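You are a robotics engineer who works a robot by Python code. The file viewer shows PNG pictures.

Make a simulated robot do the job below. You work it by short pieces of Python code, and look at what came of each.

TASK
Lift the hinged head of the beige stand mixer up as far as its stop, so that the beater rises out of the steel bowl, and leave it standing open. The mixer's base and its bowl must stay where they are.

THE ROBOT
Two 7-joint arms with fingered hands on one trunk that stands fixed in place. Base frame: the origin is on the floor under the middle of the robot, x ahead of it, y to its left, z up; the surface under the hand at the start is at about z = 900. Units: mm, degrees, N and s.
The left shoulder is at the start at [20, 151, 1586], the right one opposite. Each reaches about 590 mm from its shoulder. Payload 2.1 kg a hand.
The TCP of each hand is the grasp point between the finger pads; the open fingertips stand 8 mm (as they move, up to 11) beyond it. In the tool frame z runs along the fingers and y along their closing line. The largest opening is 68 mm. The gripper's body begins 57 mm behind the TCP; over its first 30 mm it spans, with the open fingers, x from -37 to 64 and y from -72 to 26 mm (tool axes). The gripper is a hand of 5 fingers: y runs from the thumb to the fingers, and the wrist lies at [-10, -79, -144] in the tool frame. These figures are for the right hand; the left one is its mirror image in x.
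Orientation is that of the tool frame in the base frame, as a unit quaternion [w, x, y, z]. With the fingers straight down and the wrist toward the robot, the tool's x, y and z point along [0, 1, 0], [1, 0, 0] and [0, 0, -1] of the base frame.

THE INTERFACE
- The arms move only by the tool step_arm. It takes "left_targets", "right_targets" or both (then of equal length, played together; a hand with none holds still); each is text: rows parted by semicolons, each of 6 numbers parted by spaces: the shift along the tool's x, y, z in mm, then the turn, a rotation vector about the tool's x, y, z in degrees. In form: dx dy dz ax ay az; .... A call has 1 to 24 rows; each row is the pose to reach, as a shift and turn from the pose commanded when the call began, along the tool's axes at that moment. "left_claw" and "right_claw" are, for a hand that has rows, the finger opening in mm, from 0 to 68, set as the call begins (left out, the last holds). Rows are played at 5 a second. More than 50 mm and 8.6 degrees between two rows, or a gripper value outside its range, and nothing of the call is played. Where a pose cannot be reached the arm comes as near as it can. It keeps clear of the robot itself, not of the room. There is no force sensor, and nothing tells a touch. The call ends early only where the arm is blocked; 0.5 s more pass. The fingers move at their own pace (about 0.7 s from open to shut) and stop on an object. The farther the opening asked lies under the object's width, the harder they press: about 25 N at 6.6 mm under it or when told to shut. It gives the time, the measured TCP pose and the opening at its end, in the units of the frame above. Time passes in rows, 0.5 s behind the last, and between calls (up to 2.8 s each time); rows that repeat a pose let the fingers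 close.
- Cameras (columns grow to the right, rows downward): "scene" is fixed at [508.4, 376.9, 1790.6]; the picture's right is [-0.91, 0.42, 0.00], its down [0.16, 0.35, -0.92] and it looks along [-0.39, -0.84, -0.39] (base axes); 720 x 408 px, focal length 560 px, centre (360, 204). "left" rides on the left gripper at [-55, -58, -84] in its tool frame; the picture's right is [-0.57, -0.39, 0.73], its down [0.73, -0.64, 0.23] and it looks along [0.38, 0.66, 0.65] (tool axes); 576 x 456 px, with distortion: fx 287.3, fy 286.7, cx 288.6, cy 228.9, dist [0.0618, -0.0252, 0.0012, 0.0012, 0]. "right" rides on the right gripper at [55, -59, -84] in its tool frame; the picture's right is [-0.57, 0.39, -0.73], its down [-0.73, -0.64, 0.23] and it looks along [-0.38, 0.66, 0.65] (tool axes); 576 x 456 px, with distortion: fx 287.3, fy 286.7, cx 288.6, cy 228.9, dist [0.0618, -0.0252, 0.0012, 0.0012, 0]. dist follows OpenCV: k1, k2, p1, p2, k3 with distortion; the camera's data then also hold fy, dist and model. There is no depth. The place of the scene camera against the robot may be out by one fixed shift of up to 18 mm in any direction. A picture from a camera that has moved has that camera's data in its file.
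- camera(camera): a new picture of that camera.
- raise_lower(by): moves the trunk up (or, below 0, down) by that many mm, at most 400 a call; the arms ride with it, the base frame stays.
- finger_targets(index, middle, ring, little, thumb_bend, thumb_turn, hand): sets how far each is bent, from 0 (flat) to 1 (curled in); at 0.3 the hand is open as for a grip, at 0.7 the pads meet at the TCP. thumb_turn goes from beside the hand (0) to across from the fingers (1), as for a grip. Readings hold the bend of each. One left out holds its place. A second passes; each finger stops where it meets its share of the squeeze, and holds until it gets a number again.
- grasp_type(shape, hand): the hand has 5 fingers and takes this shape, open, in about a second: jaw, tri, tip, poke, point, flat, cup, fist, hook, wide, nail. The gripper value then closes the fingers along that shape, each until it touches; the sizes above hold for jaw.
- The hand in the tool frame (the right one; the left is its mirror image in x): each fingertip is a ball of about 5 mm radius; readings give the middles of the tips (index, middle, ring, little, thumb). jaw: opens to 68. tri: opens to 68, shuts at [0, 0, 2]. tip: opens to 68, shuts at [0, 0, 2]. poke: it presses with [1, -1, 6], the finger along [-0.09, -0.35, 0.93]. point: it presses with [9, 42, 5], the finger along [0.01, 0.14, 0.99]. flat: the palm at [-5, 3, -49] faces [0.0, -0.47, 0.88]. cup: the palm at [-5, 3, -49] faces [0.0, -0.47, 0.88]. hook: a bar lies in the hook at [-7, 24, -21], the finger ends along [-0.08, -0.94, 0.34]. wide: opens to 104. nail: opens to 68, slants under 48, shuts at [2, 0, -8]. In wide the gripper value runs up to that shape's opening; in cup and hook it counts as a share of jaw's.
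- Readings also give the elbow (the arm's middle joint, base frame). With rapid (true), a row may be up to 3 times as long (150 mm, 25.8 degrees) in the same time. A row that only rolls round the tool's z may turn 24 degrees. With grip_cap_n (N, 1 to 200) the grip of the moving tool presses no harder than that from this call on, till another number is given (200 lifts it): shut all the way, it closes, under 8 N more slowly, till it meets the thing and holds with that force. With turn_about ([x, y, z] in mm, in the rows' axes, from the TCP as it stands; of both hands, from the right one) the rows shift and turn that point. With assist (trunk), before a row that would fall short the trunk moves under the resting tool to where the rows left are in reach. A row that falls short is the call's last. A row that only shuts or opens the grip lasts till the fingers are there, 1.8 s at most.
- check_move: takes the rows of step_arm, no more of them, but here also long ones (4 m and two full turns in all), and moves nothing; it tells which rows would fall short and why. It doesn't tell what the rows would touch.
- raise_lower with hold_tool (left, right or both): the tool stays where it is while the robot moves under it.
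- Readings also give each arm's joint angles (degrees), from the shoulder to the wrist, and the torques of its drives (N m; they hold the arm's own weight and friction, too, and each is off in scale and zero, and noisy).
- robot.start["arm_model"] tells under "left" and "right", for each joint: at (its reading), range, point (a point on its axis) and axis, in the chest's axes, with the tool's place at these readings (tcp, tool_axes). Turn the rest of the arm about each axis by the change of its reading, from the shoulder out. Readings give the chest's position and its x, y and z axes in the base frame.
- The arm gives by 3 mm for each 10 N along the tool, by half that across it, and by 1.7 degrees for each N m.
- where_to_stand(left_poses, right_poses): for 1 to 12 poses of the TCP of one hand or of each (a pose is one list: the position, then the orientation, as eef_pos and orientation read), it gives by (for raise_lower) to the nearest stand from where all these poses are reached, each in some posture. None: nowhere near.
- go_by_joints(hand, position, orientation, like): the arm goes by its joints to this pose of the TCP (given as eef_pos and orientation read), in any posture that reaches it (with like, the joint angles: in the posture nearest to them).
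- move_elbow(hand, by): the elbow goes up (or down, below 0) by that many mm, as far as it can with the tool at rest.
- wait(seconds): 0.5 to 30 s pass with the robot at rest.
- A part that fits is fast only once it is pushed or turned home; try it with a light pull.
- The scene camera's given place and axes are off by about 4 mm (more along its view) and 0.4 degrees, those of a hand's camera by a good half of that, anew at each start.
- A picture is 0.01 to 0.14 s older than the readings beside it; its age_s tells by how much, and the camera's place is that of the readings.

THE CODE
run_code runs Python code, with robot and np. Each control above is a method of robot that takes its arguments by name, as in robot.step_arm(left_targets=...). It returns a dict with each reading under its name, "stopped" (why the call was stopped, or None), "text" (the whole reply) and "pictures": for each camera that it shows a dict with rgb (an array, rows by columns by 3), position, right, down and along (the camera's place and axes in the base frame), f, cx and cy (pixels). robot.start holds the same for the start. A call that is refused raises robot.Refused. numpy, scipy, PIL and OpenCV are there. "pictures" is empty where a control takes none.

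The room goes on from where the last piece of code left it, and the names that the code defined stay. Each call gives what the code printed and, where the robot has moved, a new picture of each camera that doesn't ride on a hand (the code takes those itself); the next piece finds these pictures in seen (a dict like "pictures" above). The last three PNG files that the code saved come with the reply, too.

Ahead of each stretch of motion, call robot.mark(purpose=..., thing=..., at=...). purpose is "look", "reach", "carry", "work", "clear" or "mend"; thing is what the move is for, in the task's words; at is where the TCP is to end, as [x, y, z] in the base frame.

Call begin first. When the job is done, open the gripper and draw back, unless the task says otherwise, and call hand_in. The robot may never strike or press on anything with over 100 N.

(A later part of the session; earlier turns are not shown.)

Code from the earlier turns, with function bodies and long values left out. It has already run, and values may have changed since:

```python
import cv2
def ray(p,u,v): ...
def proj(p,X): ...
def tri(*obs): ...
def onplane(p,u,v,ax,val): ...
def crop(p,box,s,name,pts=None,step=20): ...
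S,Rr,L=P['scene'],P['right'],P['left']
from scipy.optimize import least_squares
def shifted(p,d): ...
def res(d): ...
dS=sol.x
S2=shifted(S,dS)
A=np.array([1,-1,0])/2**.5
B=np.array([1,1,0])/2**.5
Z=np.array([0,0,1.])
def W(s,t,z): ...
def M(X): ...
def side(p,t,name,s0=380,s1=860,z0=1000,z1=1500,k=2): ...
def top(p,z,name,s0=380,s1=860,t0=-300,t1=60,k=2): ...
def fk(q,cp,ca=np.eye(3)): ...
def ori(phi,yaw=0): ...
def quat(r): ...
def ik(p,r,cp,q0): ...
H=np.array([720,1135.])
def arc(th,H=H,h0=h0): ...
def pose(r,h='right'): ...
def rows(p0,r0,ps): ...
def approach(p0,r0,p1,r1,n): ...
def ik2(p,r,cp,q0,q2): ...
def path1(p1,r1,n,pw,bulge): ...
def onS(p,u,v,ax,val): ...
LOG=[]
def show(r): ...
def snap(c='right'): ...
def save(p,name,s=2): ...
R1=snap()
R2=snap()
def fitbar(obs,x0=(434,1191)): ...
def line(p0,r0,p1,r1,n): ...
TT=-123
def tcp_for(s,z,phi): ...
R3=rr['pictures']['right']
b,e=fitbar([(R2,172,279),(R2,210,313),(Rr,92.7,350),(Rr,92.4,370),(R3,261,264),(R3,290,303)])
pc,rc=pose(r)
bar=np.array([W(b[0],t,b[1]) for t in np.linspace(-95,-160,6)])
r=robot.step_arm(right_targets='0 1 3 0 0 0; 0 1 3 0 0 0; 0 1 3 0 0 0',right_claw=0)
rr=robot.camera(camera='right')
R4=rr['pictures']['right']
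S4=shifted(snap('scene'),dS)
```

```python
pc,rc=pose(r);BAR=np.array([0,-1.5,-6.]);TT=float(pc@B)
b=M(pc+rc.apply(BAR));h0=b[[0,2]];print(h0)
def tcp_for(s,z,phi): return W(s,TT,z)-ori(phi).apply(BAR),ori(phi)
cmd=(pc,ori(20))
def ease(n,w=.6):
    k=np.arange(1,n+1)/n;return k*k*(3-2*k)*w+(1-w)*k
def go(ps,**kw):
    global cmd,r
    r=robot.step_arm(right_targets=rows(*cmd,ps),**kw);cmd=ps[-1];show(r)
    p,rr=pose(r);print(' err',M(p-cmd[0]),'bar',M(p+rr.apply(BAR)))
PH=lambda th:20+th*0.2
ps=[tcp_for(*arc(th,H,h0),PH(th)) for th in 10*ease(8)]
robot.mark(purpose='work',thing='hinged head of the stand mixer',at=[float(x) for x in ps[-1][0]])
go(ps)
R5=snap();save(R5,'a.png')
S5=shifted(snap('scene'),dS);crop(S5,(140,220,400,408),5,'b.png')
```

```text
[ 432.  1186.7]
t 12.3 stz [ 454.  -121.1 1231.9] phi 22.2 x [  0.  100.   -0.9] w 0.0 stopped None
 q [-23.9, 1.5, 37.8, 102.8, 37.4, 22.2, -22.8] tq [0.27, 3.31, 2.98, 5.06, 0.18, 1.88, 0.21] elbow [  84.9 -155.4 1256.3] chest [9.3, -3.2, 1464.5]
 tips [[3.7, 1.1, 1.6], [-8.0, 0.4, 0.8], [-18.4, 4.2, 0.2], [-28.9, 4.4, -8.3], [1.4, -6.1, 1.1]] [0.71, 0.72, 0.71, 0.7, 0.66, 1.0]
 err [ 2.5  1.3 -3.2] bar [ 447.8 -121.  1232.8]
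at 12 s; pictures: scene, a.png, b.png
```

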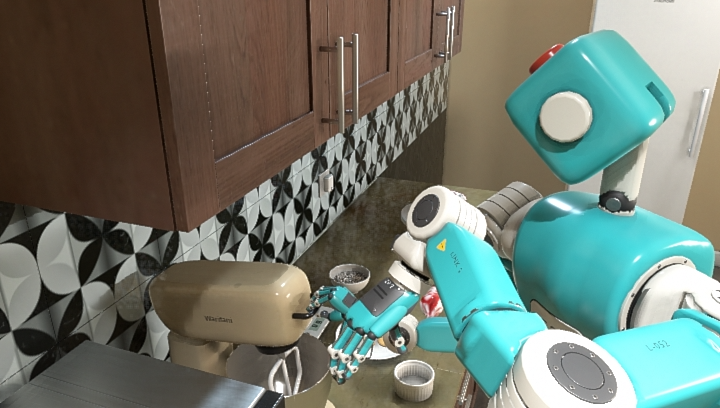

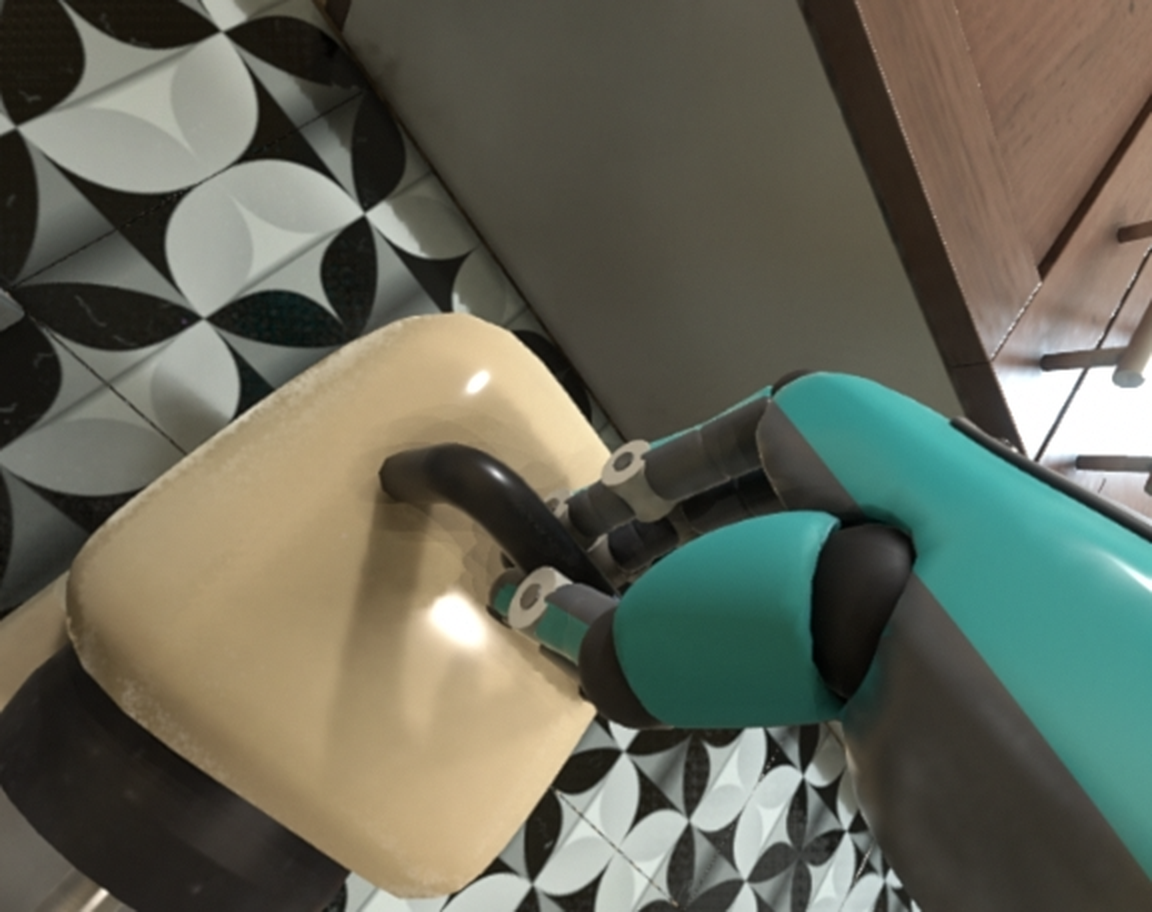

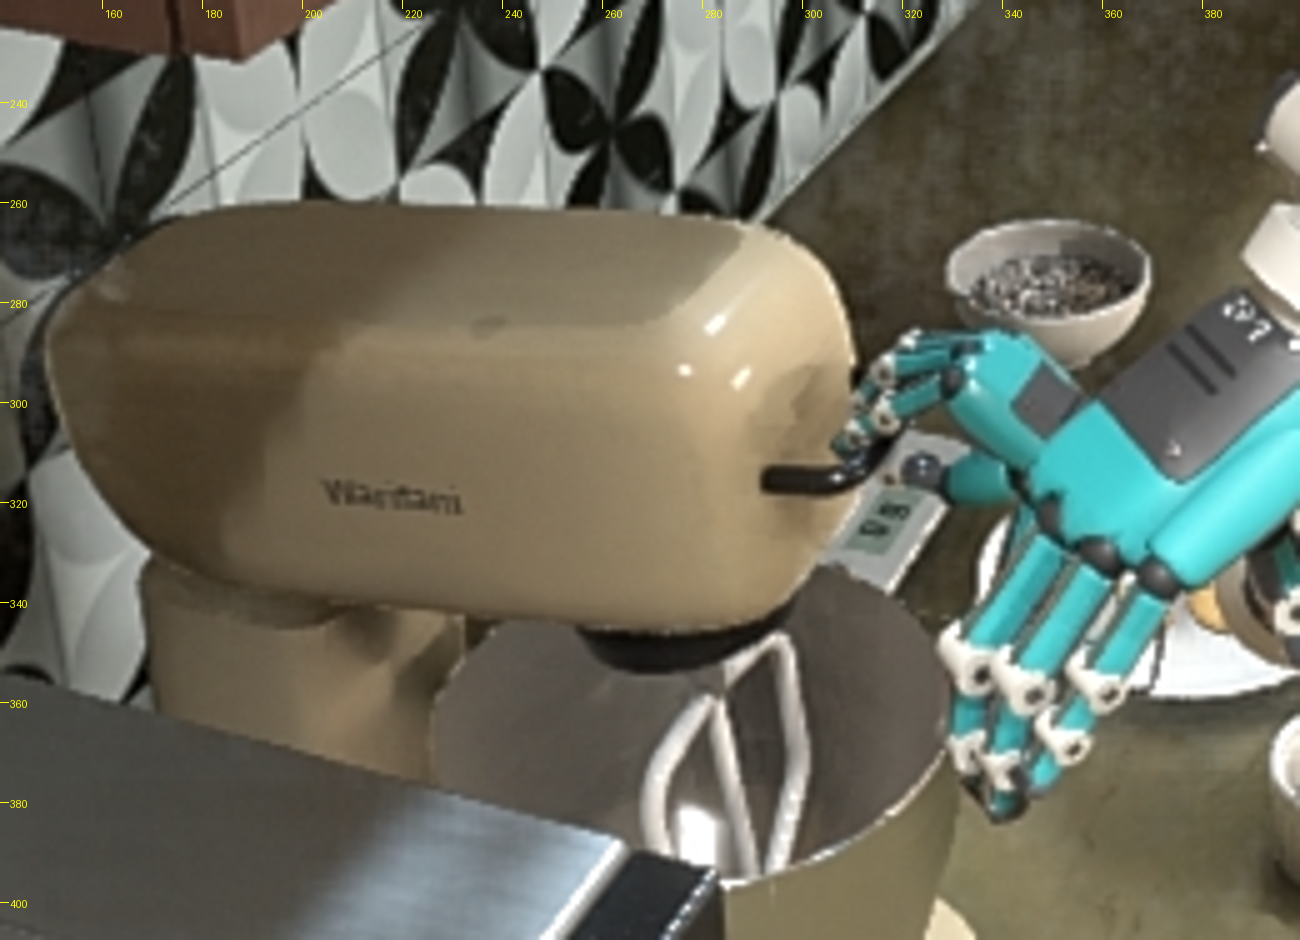

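```python
S5=shifted(snap('scene'),dS);R5=snap()
def rect(p,t,s0=380,s1=860,z0=1000,z1=1500,k=2):
    ss,zz=np.meshgrid(np.arange(s1,s0,-1/k),np.arange(z1,z0,-1/k))
    X=ss[...,None]*A+t*B+zz[...,None]*Z
    uv=proj(p,X.reshape(-1,3)).reshape(*ss.shape,2).astype(np.float32)
    return cv2.remap(p['rgb'],uv[...,0],uv[...,1],cv2.INTER_CUBIC)
f0={'logoL':((209.3,324),-72),'logoR':((237.3,331.7),-72),'spot':((248.0,299.0),-86),'root':((299.3,335.7),-95)}
f1={'logoL':((204,315.8),-72),'logoR':((231.7,320.3),-72),'spot':((237.3,284.7),-86),'root':((292,315.3),-95)}
def sz(p,f): return {k:onS(p,*uv,B,t)[[0,2]] for k,(uv,t) in f.items()}
a0,a1=sz(S4,f0),sz(S5,f1);print(a0,a1)
def fithinge(sets):
    def f(x):
        return np.concatenate([arc(x[2+i],x[:2],a0[k])-a[k] for i,a in enumerate(sets) for k in a])
    s=least_squares(f,[720,1135]+[20]*len(sets));return s.x.round(1),s.fun.round(1)
print(fithinge([a1]))
def force(r,rb):
    q=np.array(r['right_joint angles']);x,m,pts,axs=fk(q,np.array(r['chest position']),r['chest axes'])
    J=np.array([np.cross(axs[i],x-pts[i])/1000 for i in range(7)])
    dt=np.array(r['right_joint torques'])-np.array(rb['right_joint torques'])
    F=np.linalg.lstsq(J,dt,rcond=None)[0];return M(F),(J@F-dt).round(2)
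print(force(r,LOG[2]))
side(S5,-72,'a.png');crop(R5,(180,190,360,380),6,'b.png')
```

```text
{'logoL': array([ 633. , 1186.9]), 'logoR': array([ 575.2, 1184.5]), 'spot': array([ 556.1, 1248.1]), 'root': array([ 464.6, 1187.9])} {'logoL': array([ 642.3, 1202.3]), 'logoR': array([ 584.4, 1206.4]), 'spot': array([ 575.1, 1272.9]), 'root': array([ 476.7, 1227.2])}
(array([ 737.7, 1129.3,    8.3]), array([ 0.1, -0.9,  0.5,  1. ,  0.1,  0.2, -0.7, -0.4]))
(array([-2.9, -3.2,  9.3]), array([ 0.13, -0.12,  0.04, -0.07, -0.25,  0.13, -0.18]))
at 12 s; pictures: a.png, b.png
```

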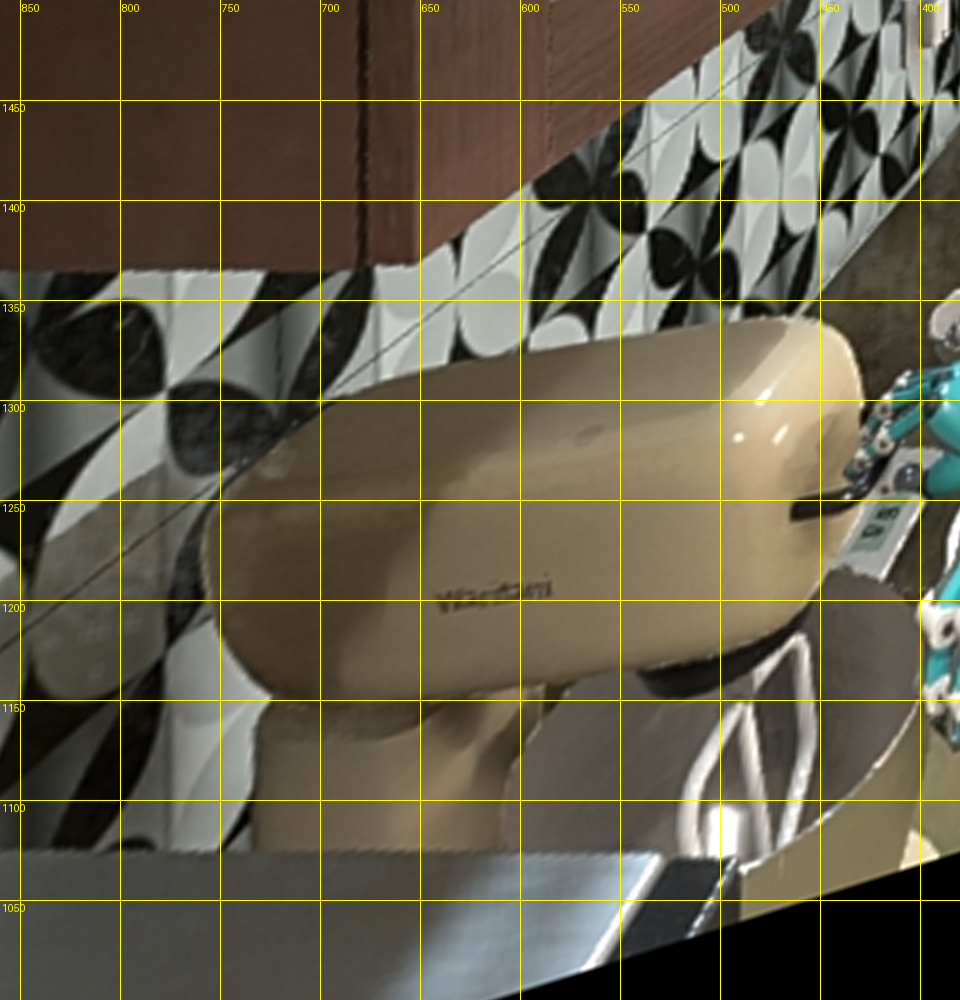

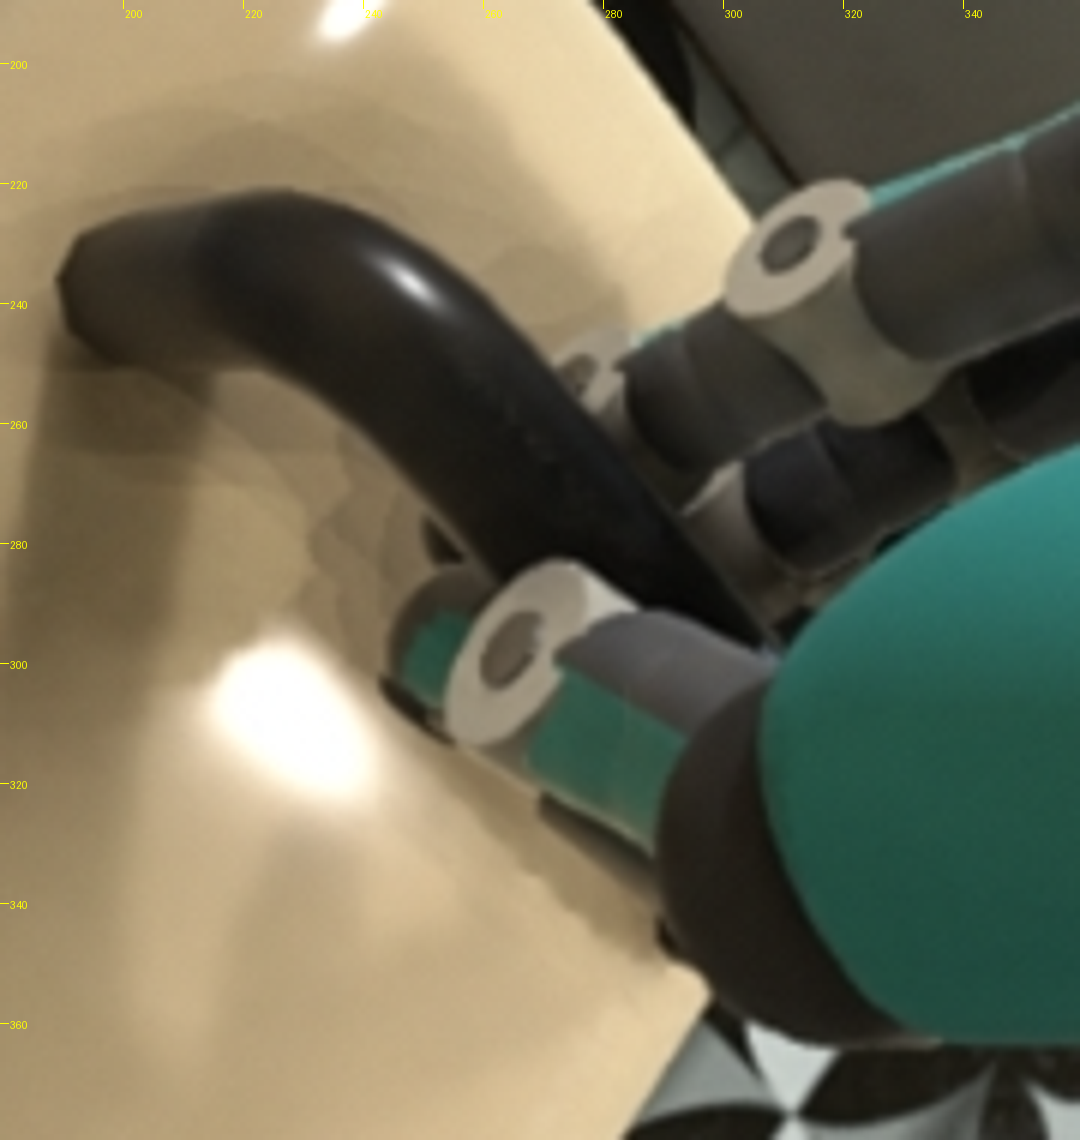

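```python
print('door front-bottom',fitbar([(R1,245,0),(R1,359,190),(Rr,247.5,117),(Rr,281,450)],(498,1480)))
print('door back-bottom', onS(R1,226,0,A,517),onS(R1,342,188,A,517))
print('underside/wall',onS(R1,150,100,A,842),onS(R2,250,148,A,842),fitbar([(R1,150,100),(R2,250,148)],(842,1480)))
# hand back profile from the first scene picture (right hand, fingers down)
pS,rS=pose(robot.start)
for uv in [(296,85),(309,60),(320,46),(340,32),(344,28),(347,5)]:
    o,d=ray(S2,*uv);n=rS.apply([1,0,0]);X=o+d*((pS+n*-8-o)@n)/(d@n);t=rS.inv().apply(X-pS)
    print(t.round(),[round((t[1]+4)*np.cos(np.radians(f))-(t[2]+11)*np.sin(np.radians(f))) for f in (25,30,35,40)])
pts=[W(498,t,1480) for t in range(-400,150,40)]+[W(840,t,1480) for t in range(-400,150,40)]
crop(R1,(0,0,576,456),2,'a.png',pts,step=50)
```

```text
door front-bottom (array([ 498.3, 1481.9]), array([ 0.3, -0.3, -1.3,  1.3]))
door back-bottom [ 517.    -3.1 1480.7] [ 517.  -188.1 1480.1]
underside/wall [ 842.    31.7 1479.4] [ 842.  -130.  1458.9] (array([ 958. , 1514.4]), array([0., 0.]))
[ -8.  47. -28.] [53, 53, 52, 50]
[ -8.  28. -59.] [49, 51, 54, 55]
[ -8.  12. -76.] [42, 46, 50, 54]
[ -8. -17. -93.] [23, 29, 36, 42]
[ -8. -23. -97.] [19, 27, 34, 41]
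[  -8.  -28. -126.] [27, 37, 47, 56]
at 12 s; pictures: a.png
```

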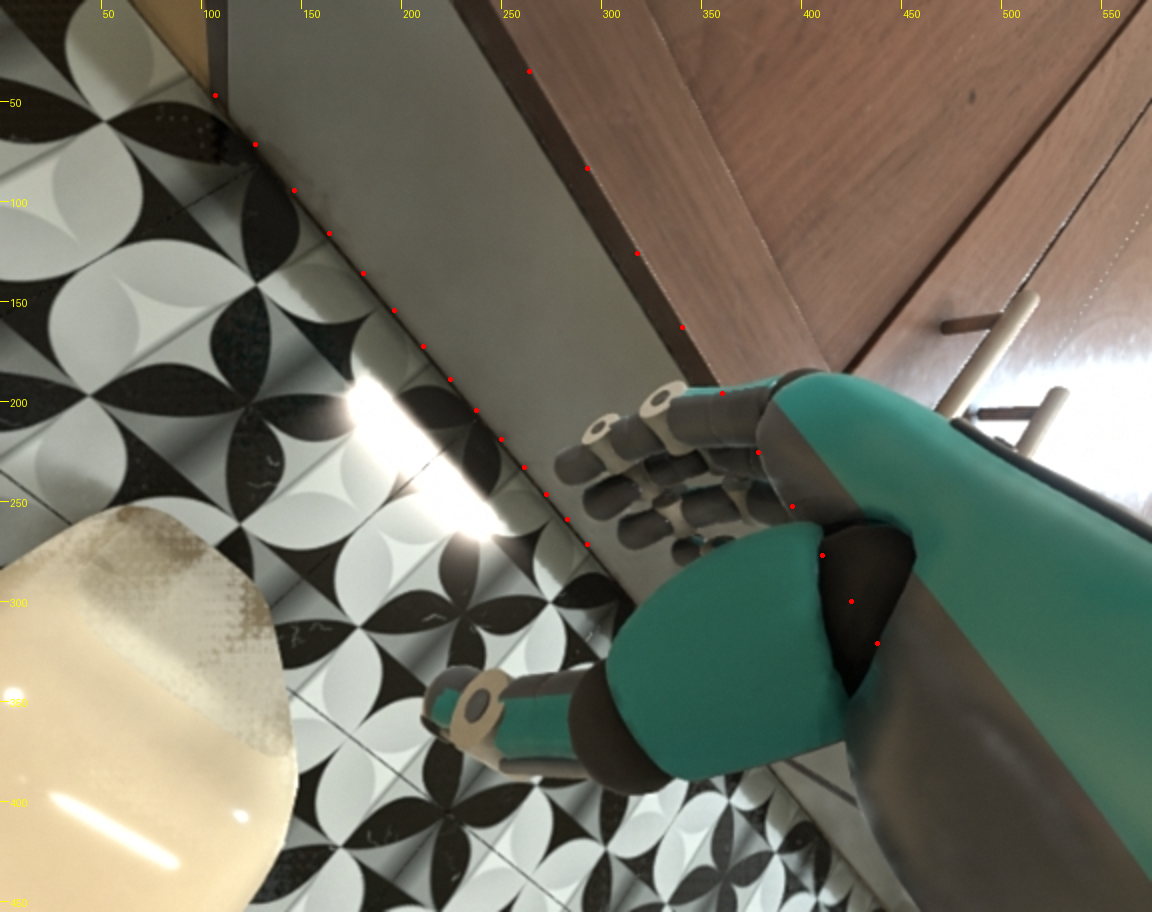

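```python
H=np.array([736,1127.]);th0=8.3
b=arc(th0,H,h0);BAR=cmd[1].inv().apply(W(b[0],TT,b[1])-cmd[0]);print(BAR)
PH=lambda th:22+(th-8.3)*0.28
ps=[tcp_for(*arc(th,H,h0),PH(th)) for th in th0+(31-th0)*ease(13)]
print(robot.check_move(right_targets=rows(*cmd,ps))['text'].split('\n')[0])
robot.mark(purpose='work',thing='hinged head of the stand mixer',at=[float(x) for x in ps[-1][0]])
go(ps);print(force(r,LOG[2]))
R6=snap();save(R6,'a.png')
S6=shifted(snap('scene'),dS);crop(S6,(120,180,400,408),5,'b.png')
```

```text
[-7.12401970e-16 -7.61274328e+00 -5.20283195e+00]
every row is in reach
t 15.3 stz [ 516.9 -121.2 1334.9] phi 28.8 x [ -0.5 100.   -0.7] w 0.0 stopped None
 q [5.2, 1.6, 57.6, 118.6, 29.6, -27.6, -28.5] tq [4.45, 6.1, 0.31, 6.79, 0.91, 2.08, 0.32] elbow [ 163.8  -89.7 1250.7] chest [10.0, -6.8, 1465.8]
 tips [[3.9, -0.4, 2.1], [-6.2, -1.5, 1.6], [-17.7, 2.7, 0.3], [-30.2, 4.2, -6.7], [1.4, -6.1, 1.1]] [0.72, 0.72, 0.71, 0.68, 0.66, 1.0]
 err [ 2.5  1.1 -4.1] bar [ 508.7 -121.3 1330.7]
(array([ 6.6,  1.3, 15.2]), array([-0.45,  0.24, -0.33, -0.05, -0.21,  0.42, -0.14]))
at 15 s; pictures: scene, a.png, b.png
```

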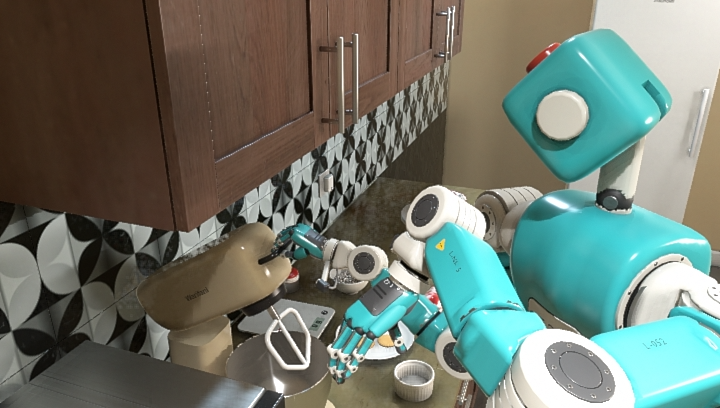

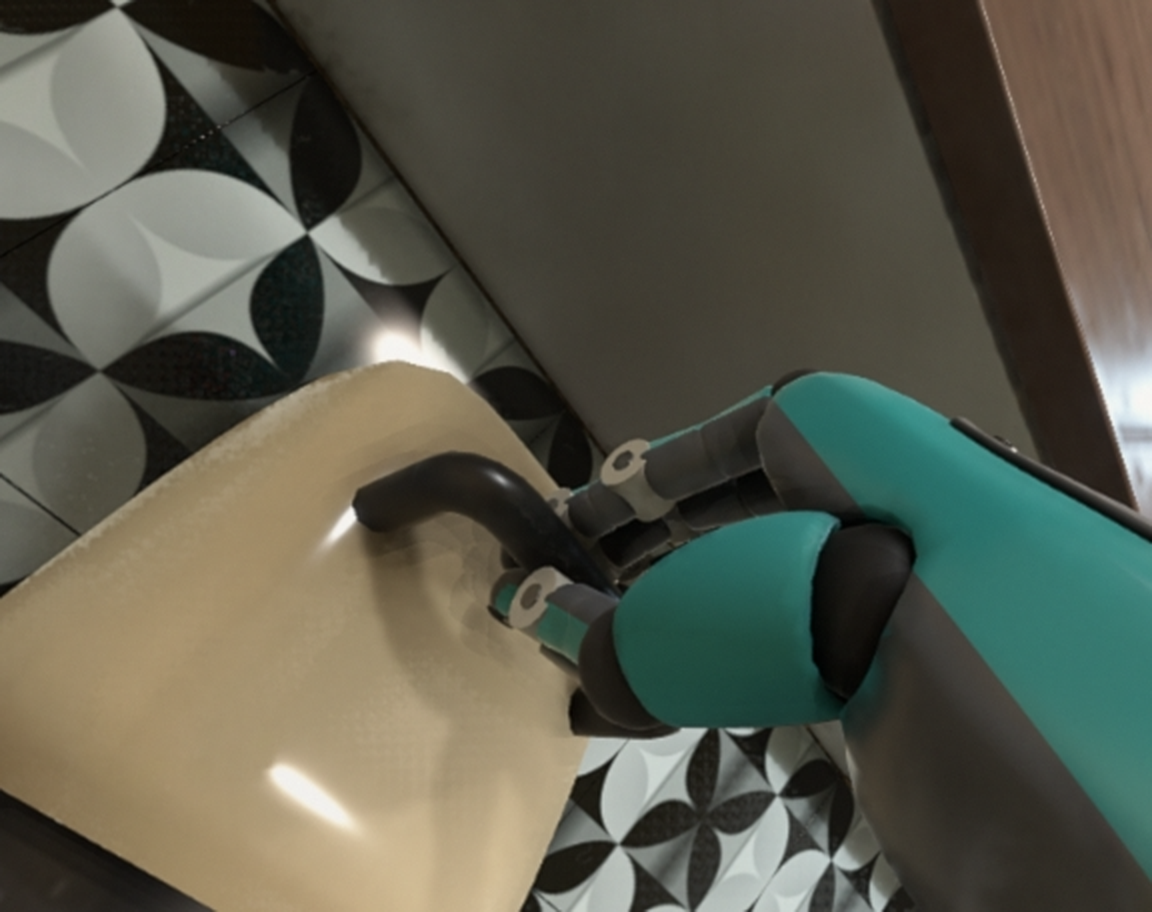

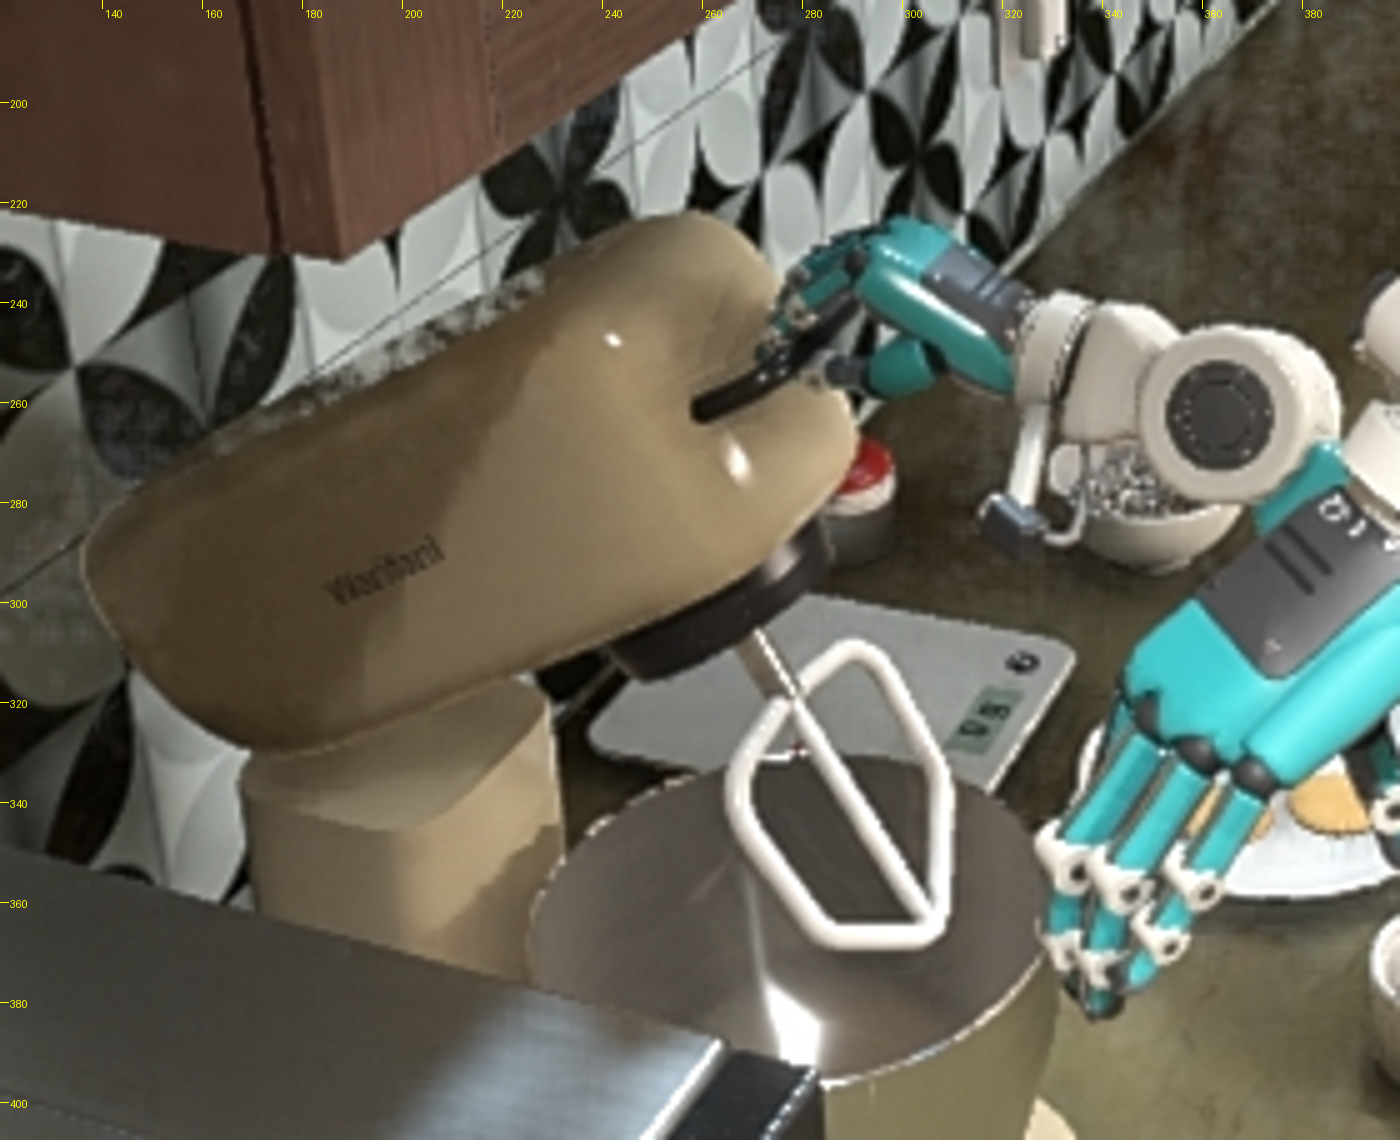

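```python
S6=shifted(snap('scene'),dS)
f2={'logoL':((185.3,296),-72),'logoR':((208,291.7),-72),'root':((258,261.3),-95)}
a2=sz(S6,f2);print(fithinge([a1,a2]))
# overlay to check base/bowl
def overlay(pa,pb,box,s,name):
    a=cv2.cvtColor(pa['rgb'],cv2.COLOR_RGB2GRAY);b=cv2.cvtColor(pb['rgb'],cv2.COLOR_RGB2GRAY)
    crop({'rgb':np.dstack([a,b,b])},box,s,name)
overlay(S4,S6,(140,300,360,408),6,'a.png')
side(S6,-72,'b.png')
ps=[tcp_for(*arc(th,H,h0),PH(th)) for th in range(34,66,3)]
print(robot.check_move(right_targets=rows(*cmd,ps))['text'])
```

```text
(array([ 737.8, 1128.7,    8.3,   31.2]), array([ 0.2, -0.9,  0.6,  1. ,  0.2,  0.2, -0.7, -0.4,  0.7, -3.6,  0.2,
        4.7, -1. , -1.1]))
every row is in reach
right fingertips at the last pose, as now bent (base frame): [[388.0, -555.0, 1428.0], [380.0, -562.0, 1427.0], [373.0, -570.0, 1432.0], [361.0, -576.0, 1437.0], [383.0, -554.0, 1424.0]]
at 15 s; pictures: scene, a.png, b.png
```

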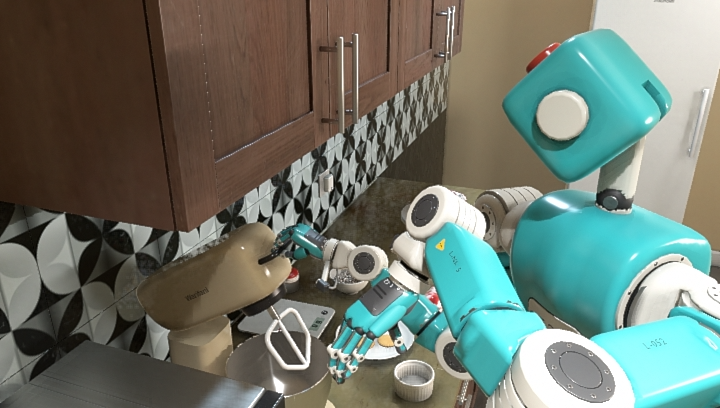

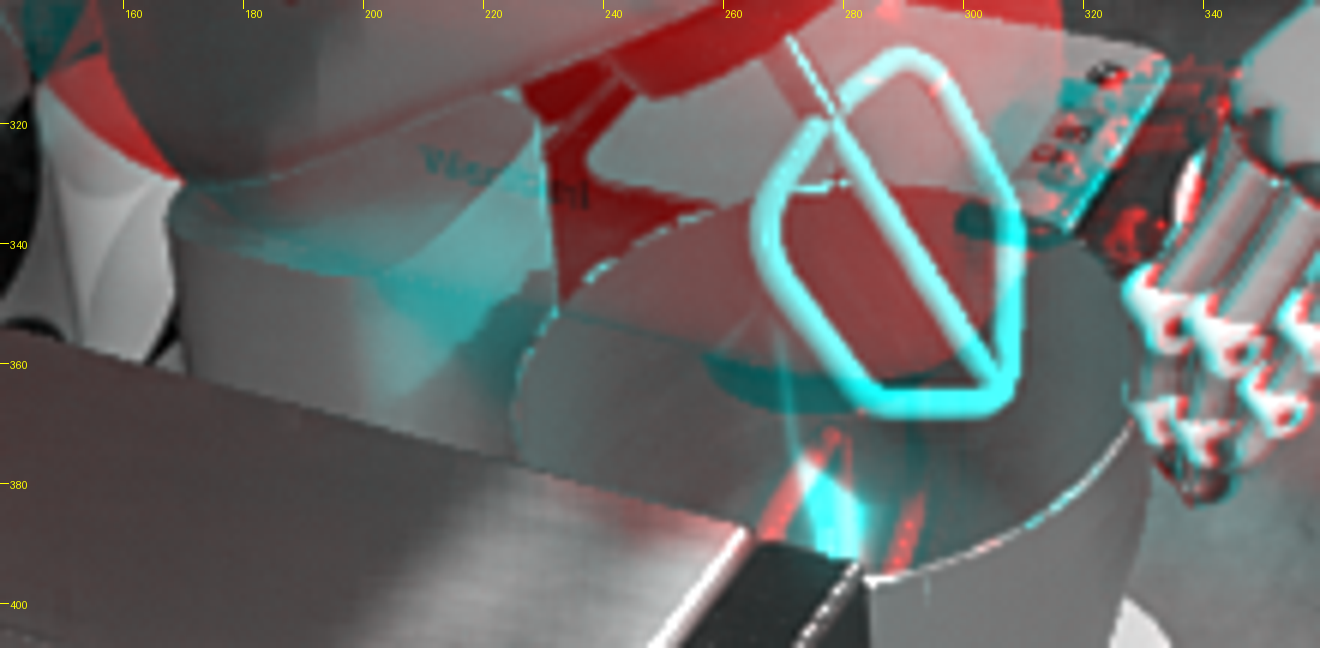

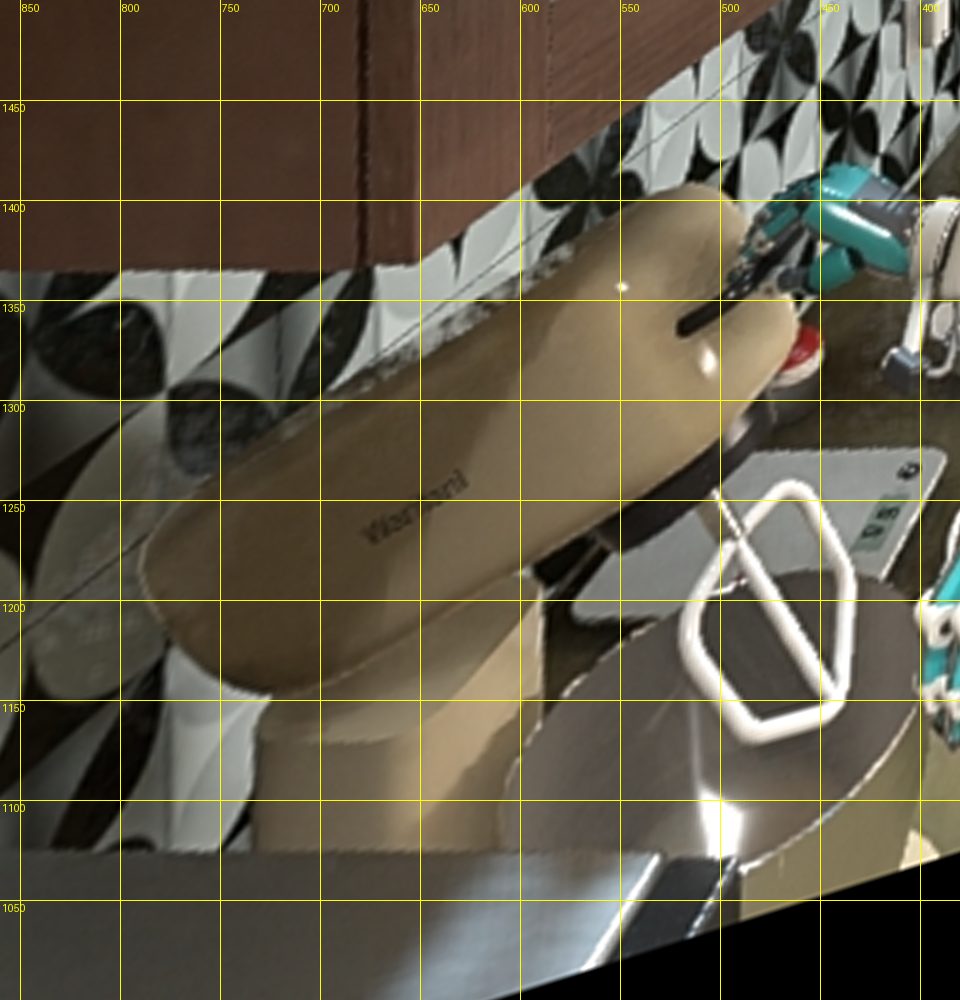

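```python
from scipy.ndimage import map_coordinates,gaussian_filter
HS=np.array([737.8,1128.7])
def gray(p): return cv2.cvtColor(p['rgb'],cv2.COLOR_RGB2GRAY).astype(float)
def samp(p,g,ss,zz,t,th,ds=0,dz=0):
    c,s=np.cos(np.radians(th)),np.sin(np.radians(th));a=ss-HS[0];b=zz-HS[1]
    X=(HS[0]+a*c+b*s+ds)[...,None]*A+t*B+(HS[1]-a*s+b*c+dz)[...,None]*Z
    uv=proj(p,X.reshape(-1,3));v=map_coordinates(g,[uv[:,1],uv[:,0]],order=1)
    return (v-v.mean())/v.std()
ss,zz=np.meshgrid(np.arange(568,640,1.),np.arange(1172,1197,1.))
def hp(p): g=np.log(gray(p)+5);return gaussian_filter(g,.6)-gaussian_filter(g,3)
ref=samp(S4,hp(S4),ss,zz,-72,0)
def angle(p,guess):
    g=hp(p);ths=np.arange(guess-8,guess+8,.1);c=[(samp(p,g,ss,zz,-72,t)*ref).mean() for t in ths];i=int(np.argmax(c));return round(ths[i],1),round(c[i],2)
def coledge(p):
    g=gray(p);out=[]
    for (v0,v1,u0,u1) in [(338,352,162,174),(326,340,225,235)]:
        pr=g[v0:v1,u0:u1].mean(0);d=np.clip(-np.diff(pr),0,None)**2;out.append(round(float((d*(np.arange(len(d))+u0+.5)).sum()/d.sum()),2))
    return out
print(angle(S5,8),angle(S6,31),coledge(S4),coledge(S5),coledge(S6))
def report(th):
    F,_=force(r,LOG[2]);a=np.radians(th+11.1);T=np.array([np.sin(a),0,np.cos(a)]);N=np.array([-np.cos(a),0,np.sin(a)])
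    e=M(pose(r)[0]-cmd[0]);Sx=shifted(snap('scene'),dS)
    out=dict(th=th,Ft=round(F@T,1),Fr=round(F@N,1),et=round(e@T,1),er=round(e@N,1),ang=angle(Sx,th),col=coledge(Sx));print(out);return out,Sx
th=31;prev,_=report(th);c0=prev['col'];HIST=[prev]
b=arc(55,H,h0);robot.mark(purpose='work',thing='hinged head of the stand mixer',at=[float(x) for x in tcp_for(*b,PH(55))[0]])
while th<46:
    ps=[tcp_for(*arc(t,H,h0),PH(t)) for t in (th+1.25,th+2.5)];th+=2.5
    go(ps);cur,Sx=report(th);HIST.append(cur)
    if r['stopped'] or cur['Ft']-prev['Ft']>5 or cur['Ft']>23 or cur['et']-prev['et']<-2 or abs(cur['col'][0]-c0[0])>.5 or abs(cur['col'][1]-c0[1])>.6: print('halt');break
    prev=cur
Rx=snap();save(Rx,'a.png');crop(Sx,(120,160,400,408),5,'b.png')
```

```text
code22:17: RuntimeWarning: invalid value encountered in scalar divide
  pr=g[v0:v1,u0:u1].mean(0);d=np.clip(-np.diff(pr),0,None)**2;out.append(round(float((d*(np.arange(len(d))+u0+.5)).sum()/d.sum()),2))
(np.float64(8.6), np.float64(0.94)) (np.float64(32.0), np.float64(0.91)) [168.06, 231.01] [168.06, nan] [168.06, 230.97]
{'th': 31, 'Ft': np.float64(15.7), 'Fr': np.float64(5.3), 'et': np.float64(-1.4), 'er': np.float64(-4.6), 'ang': (np.float64(32.0), np.float64(0.91)), 'col': [168.05, 230.98]}
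t 16.1 stz [ 525.5 -122.5 1345.6] phi 29.6 x [ -0.4 100.   -1.1] w 0.0 stopped None
 q [8.6, 3.6, 58.0, 118.0, 27.2, -31.6, -27.6] tq [5.28, 6.87, 0.06, 7.44, 0.97, 2.3, 0.32] elbow [ 178.   -85.1 1255.3] chest [10.8, -6.4, 1467.0]
 tips [[4.8, 1.2, 2.0], [-6.8, -0.1, 1.6], [-17.7, 2.7, 0.3], [-28.8, 5.0, -7.1], [1.4, -6.1, 1.1]] [0.71, 0.72, 0.71, 0.7, 0.66, 1.0]
 err [ 1.8 -0.2 -3.1] bar [ 517.2 -122.6 1341.6]
{'th': 33.5, 'Ft': np.float64(17.8), 'Fr': np.float64(7.2), 'et': np.float64(-0.9), 'er': np.float64(-3.5), 'ang': (np.float64(34.6), np.float64(0.93)), 'col': [168.05, 230.99]}
t 17.0 stz [ 535.3 -121.3 1354.7] phi 30.4 x [ -1.3 100.   -0.8] w 0.0 stopped None
 q [11.9, 5.9, 57.7, 116.7, 25.2, -34.8, -26.8] tq [5.68, 6.25, -0.59, 7.45, 1.16, 2.27, 0.35] elbow [ 194.   -82.7 1258.1] chest [9.7, -9.0, 1467.0]
 tips [[4.8, 1.2, 2.0], [-6.8, -0.1, 1.6], [-17.7, 2.7, 0.3], [-28.8, 5.0, -7.1], [-0.2, -6.3, 1.1]] [0.71, 0.72, 0.71, 0.7, 0.66, 1.0]
 err [ 1.8  1.  -3.3] bar [ 526.9 -121.5 1350.8]
{'th': 36.0, 'Ft': np.float64(16.4), 'Fr': np.float64(9.0), 'et': np.float64(-0.9), 'er': np.float64(-3.6), 'ang': (np.float64(37.2), np.float64(0.94)), 'col': [168.04, 230.98]}
t 18.0 stz [ 546.2 -120.6 1363.3] phi 31.0 x [ -0.5 100.   -0.7] w 0.0 stopped None
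 q [15.7, 8.1, 57.4, 114.6, 22.6, -37.4, -26.2] tq [6.02, 6.99, -1.19, 6.18, 1.09, 2.19, 0.32] elbow [ 207.   -77.9 1265. ] chest [9.6, -7.7, 1466.2]
 tips [[4.8, 1.2, 2.0], [-6.8, -0.1, 1.6], [-17.7, 2.7, 0.3], [-29.5, 5.0, -8.0], [-0.2, -6.3, 1.1]] [0.71, 0.72, 0.71, 0.69, 0.66, 1.0]
 err [ 2.6  1.7 -3.6] bar [ 537.8 -120.7 1359.5]
{'th': 38.5, 'Ft': np.float64(23.1), 'Fr': np.float64(3.2), 'et': np.float64(-0.4), 'er': np.float64(-4.4), 'ang': (np.float64(39.7), np.float64(0.94)), 'col': [168.05, 230.99]}
halt
at 18 s; pictures: scene, a.png, b.png
```

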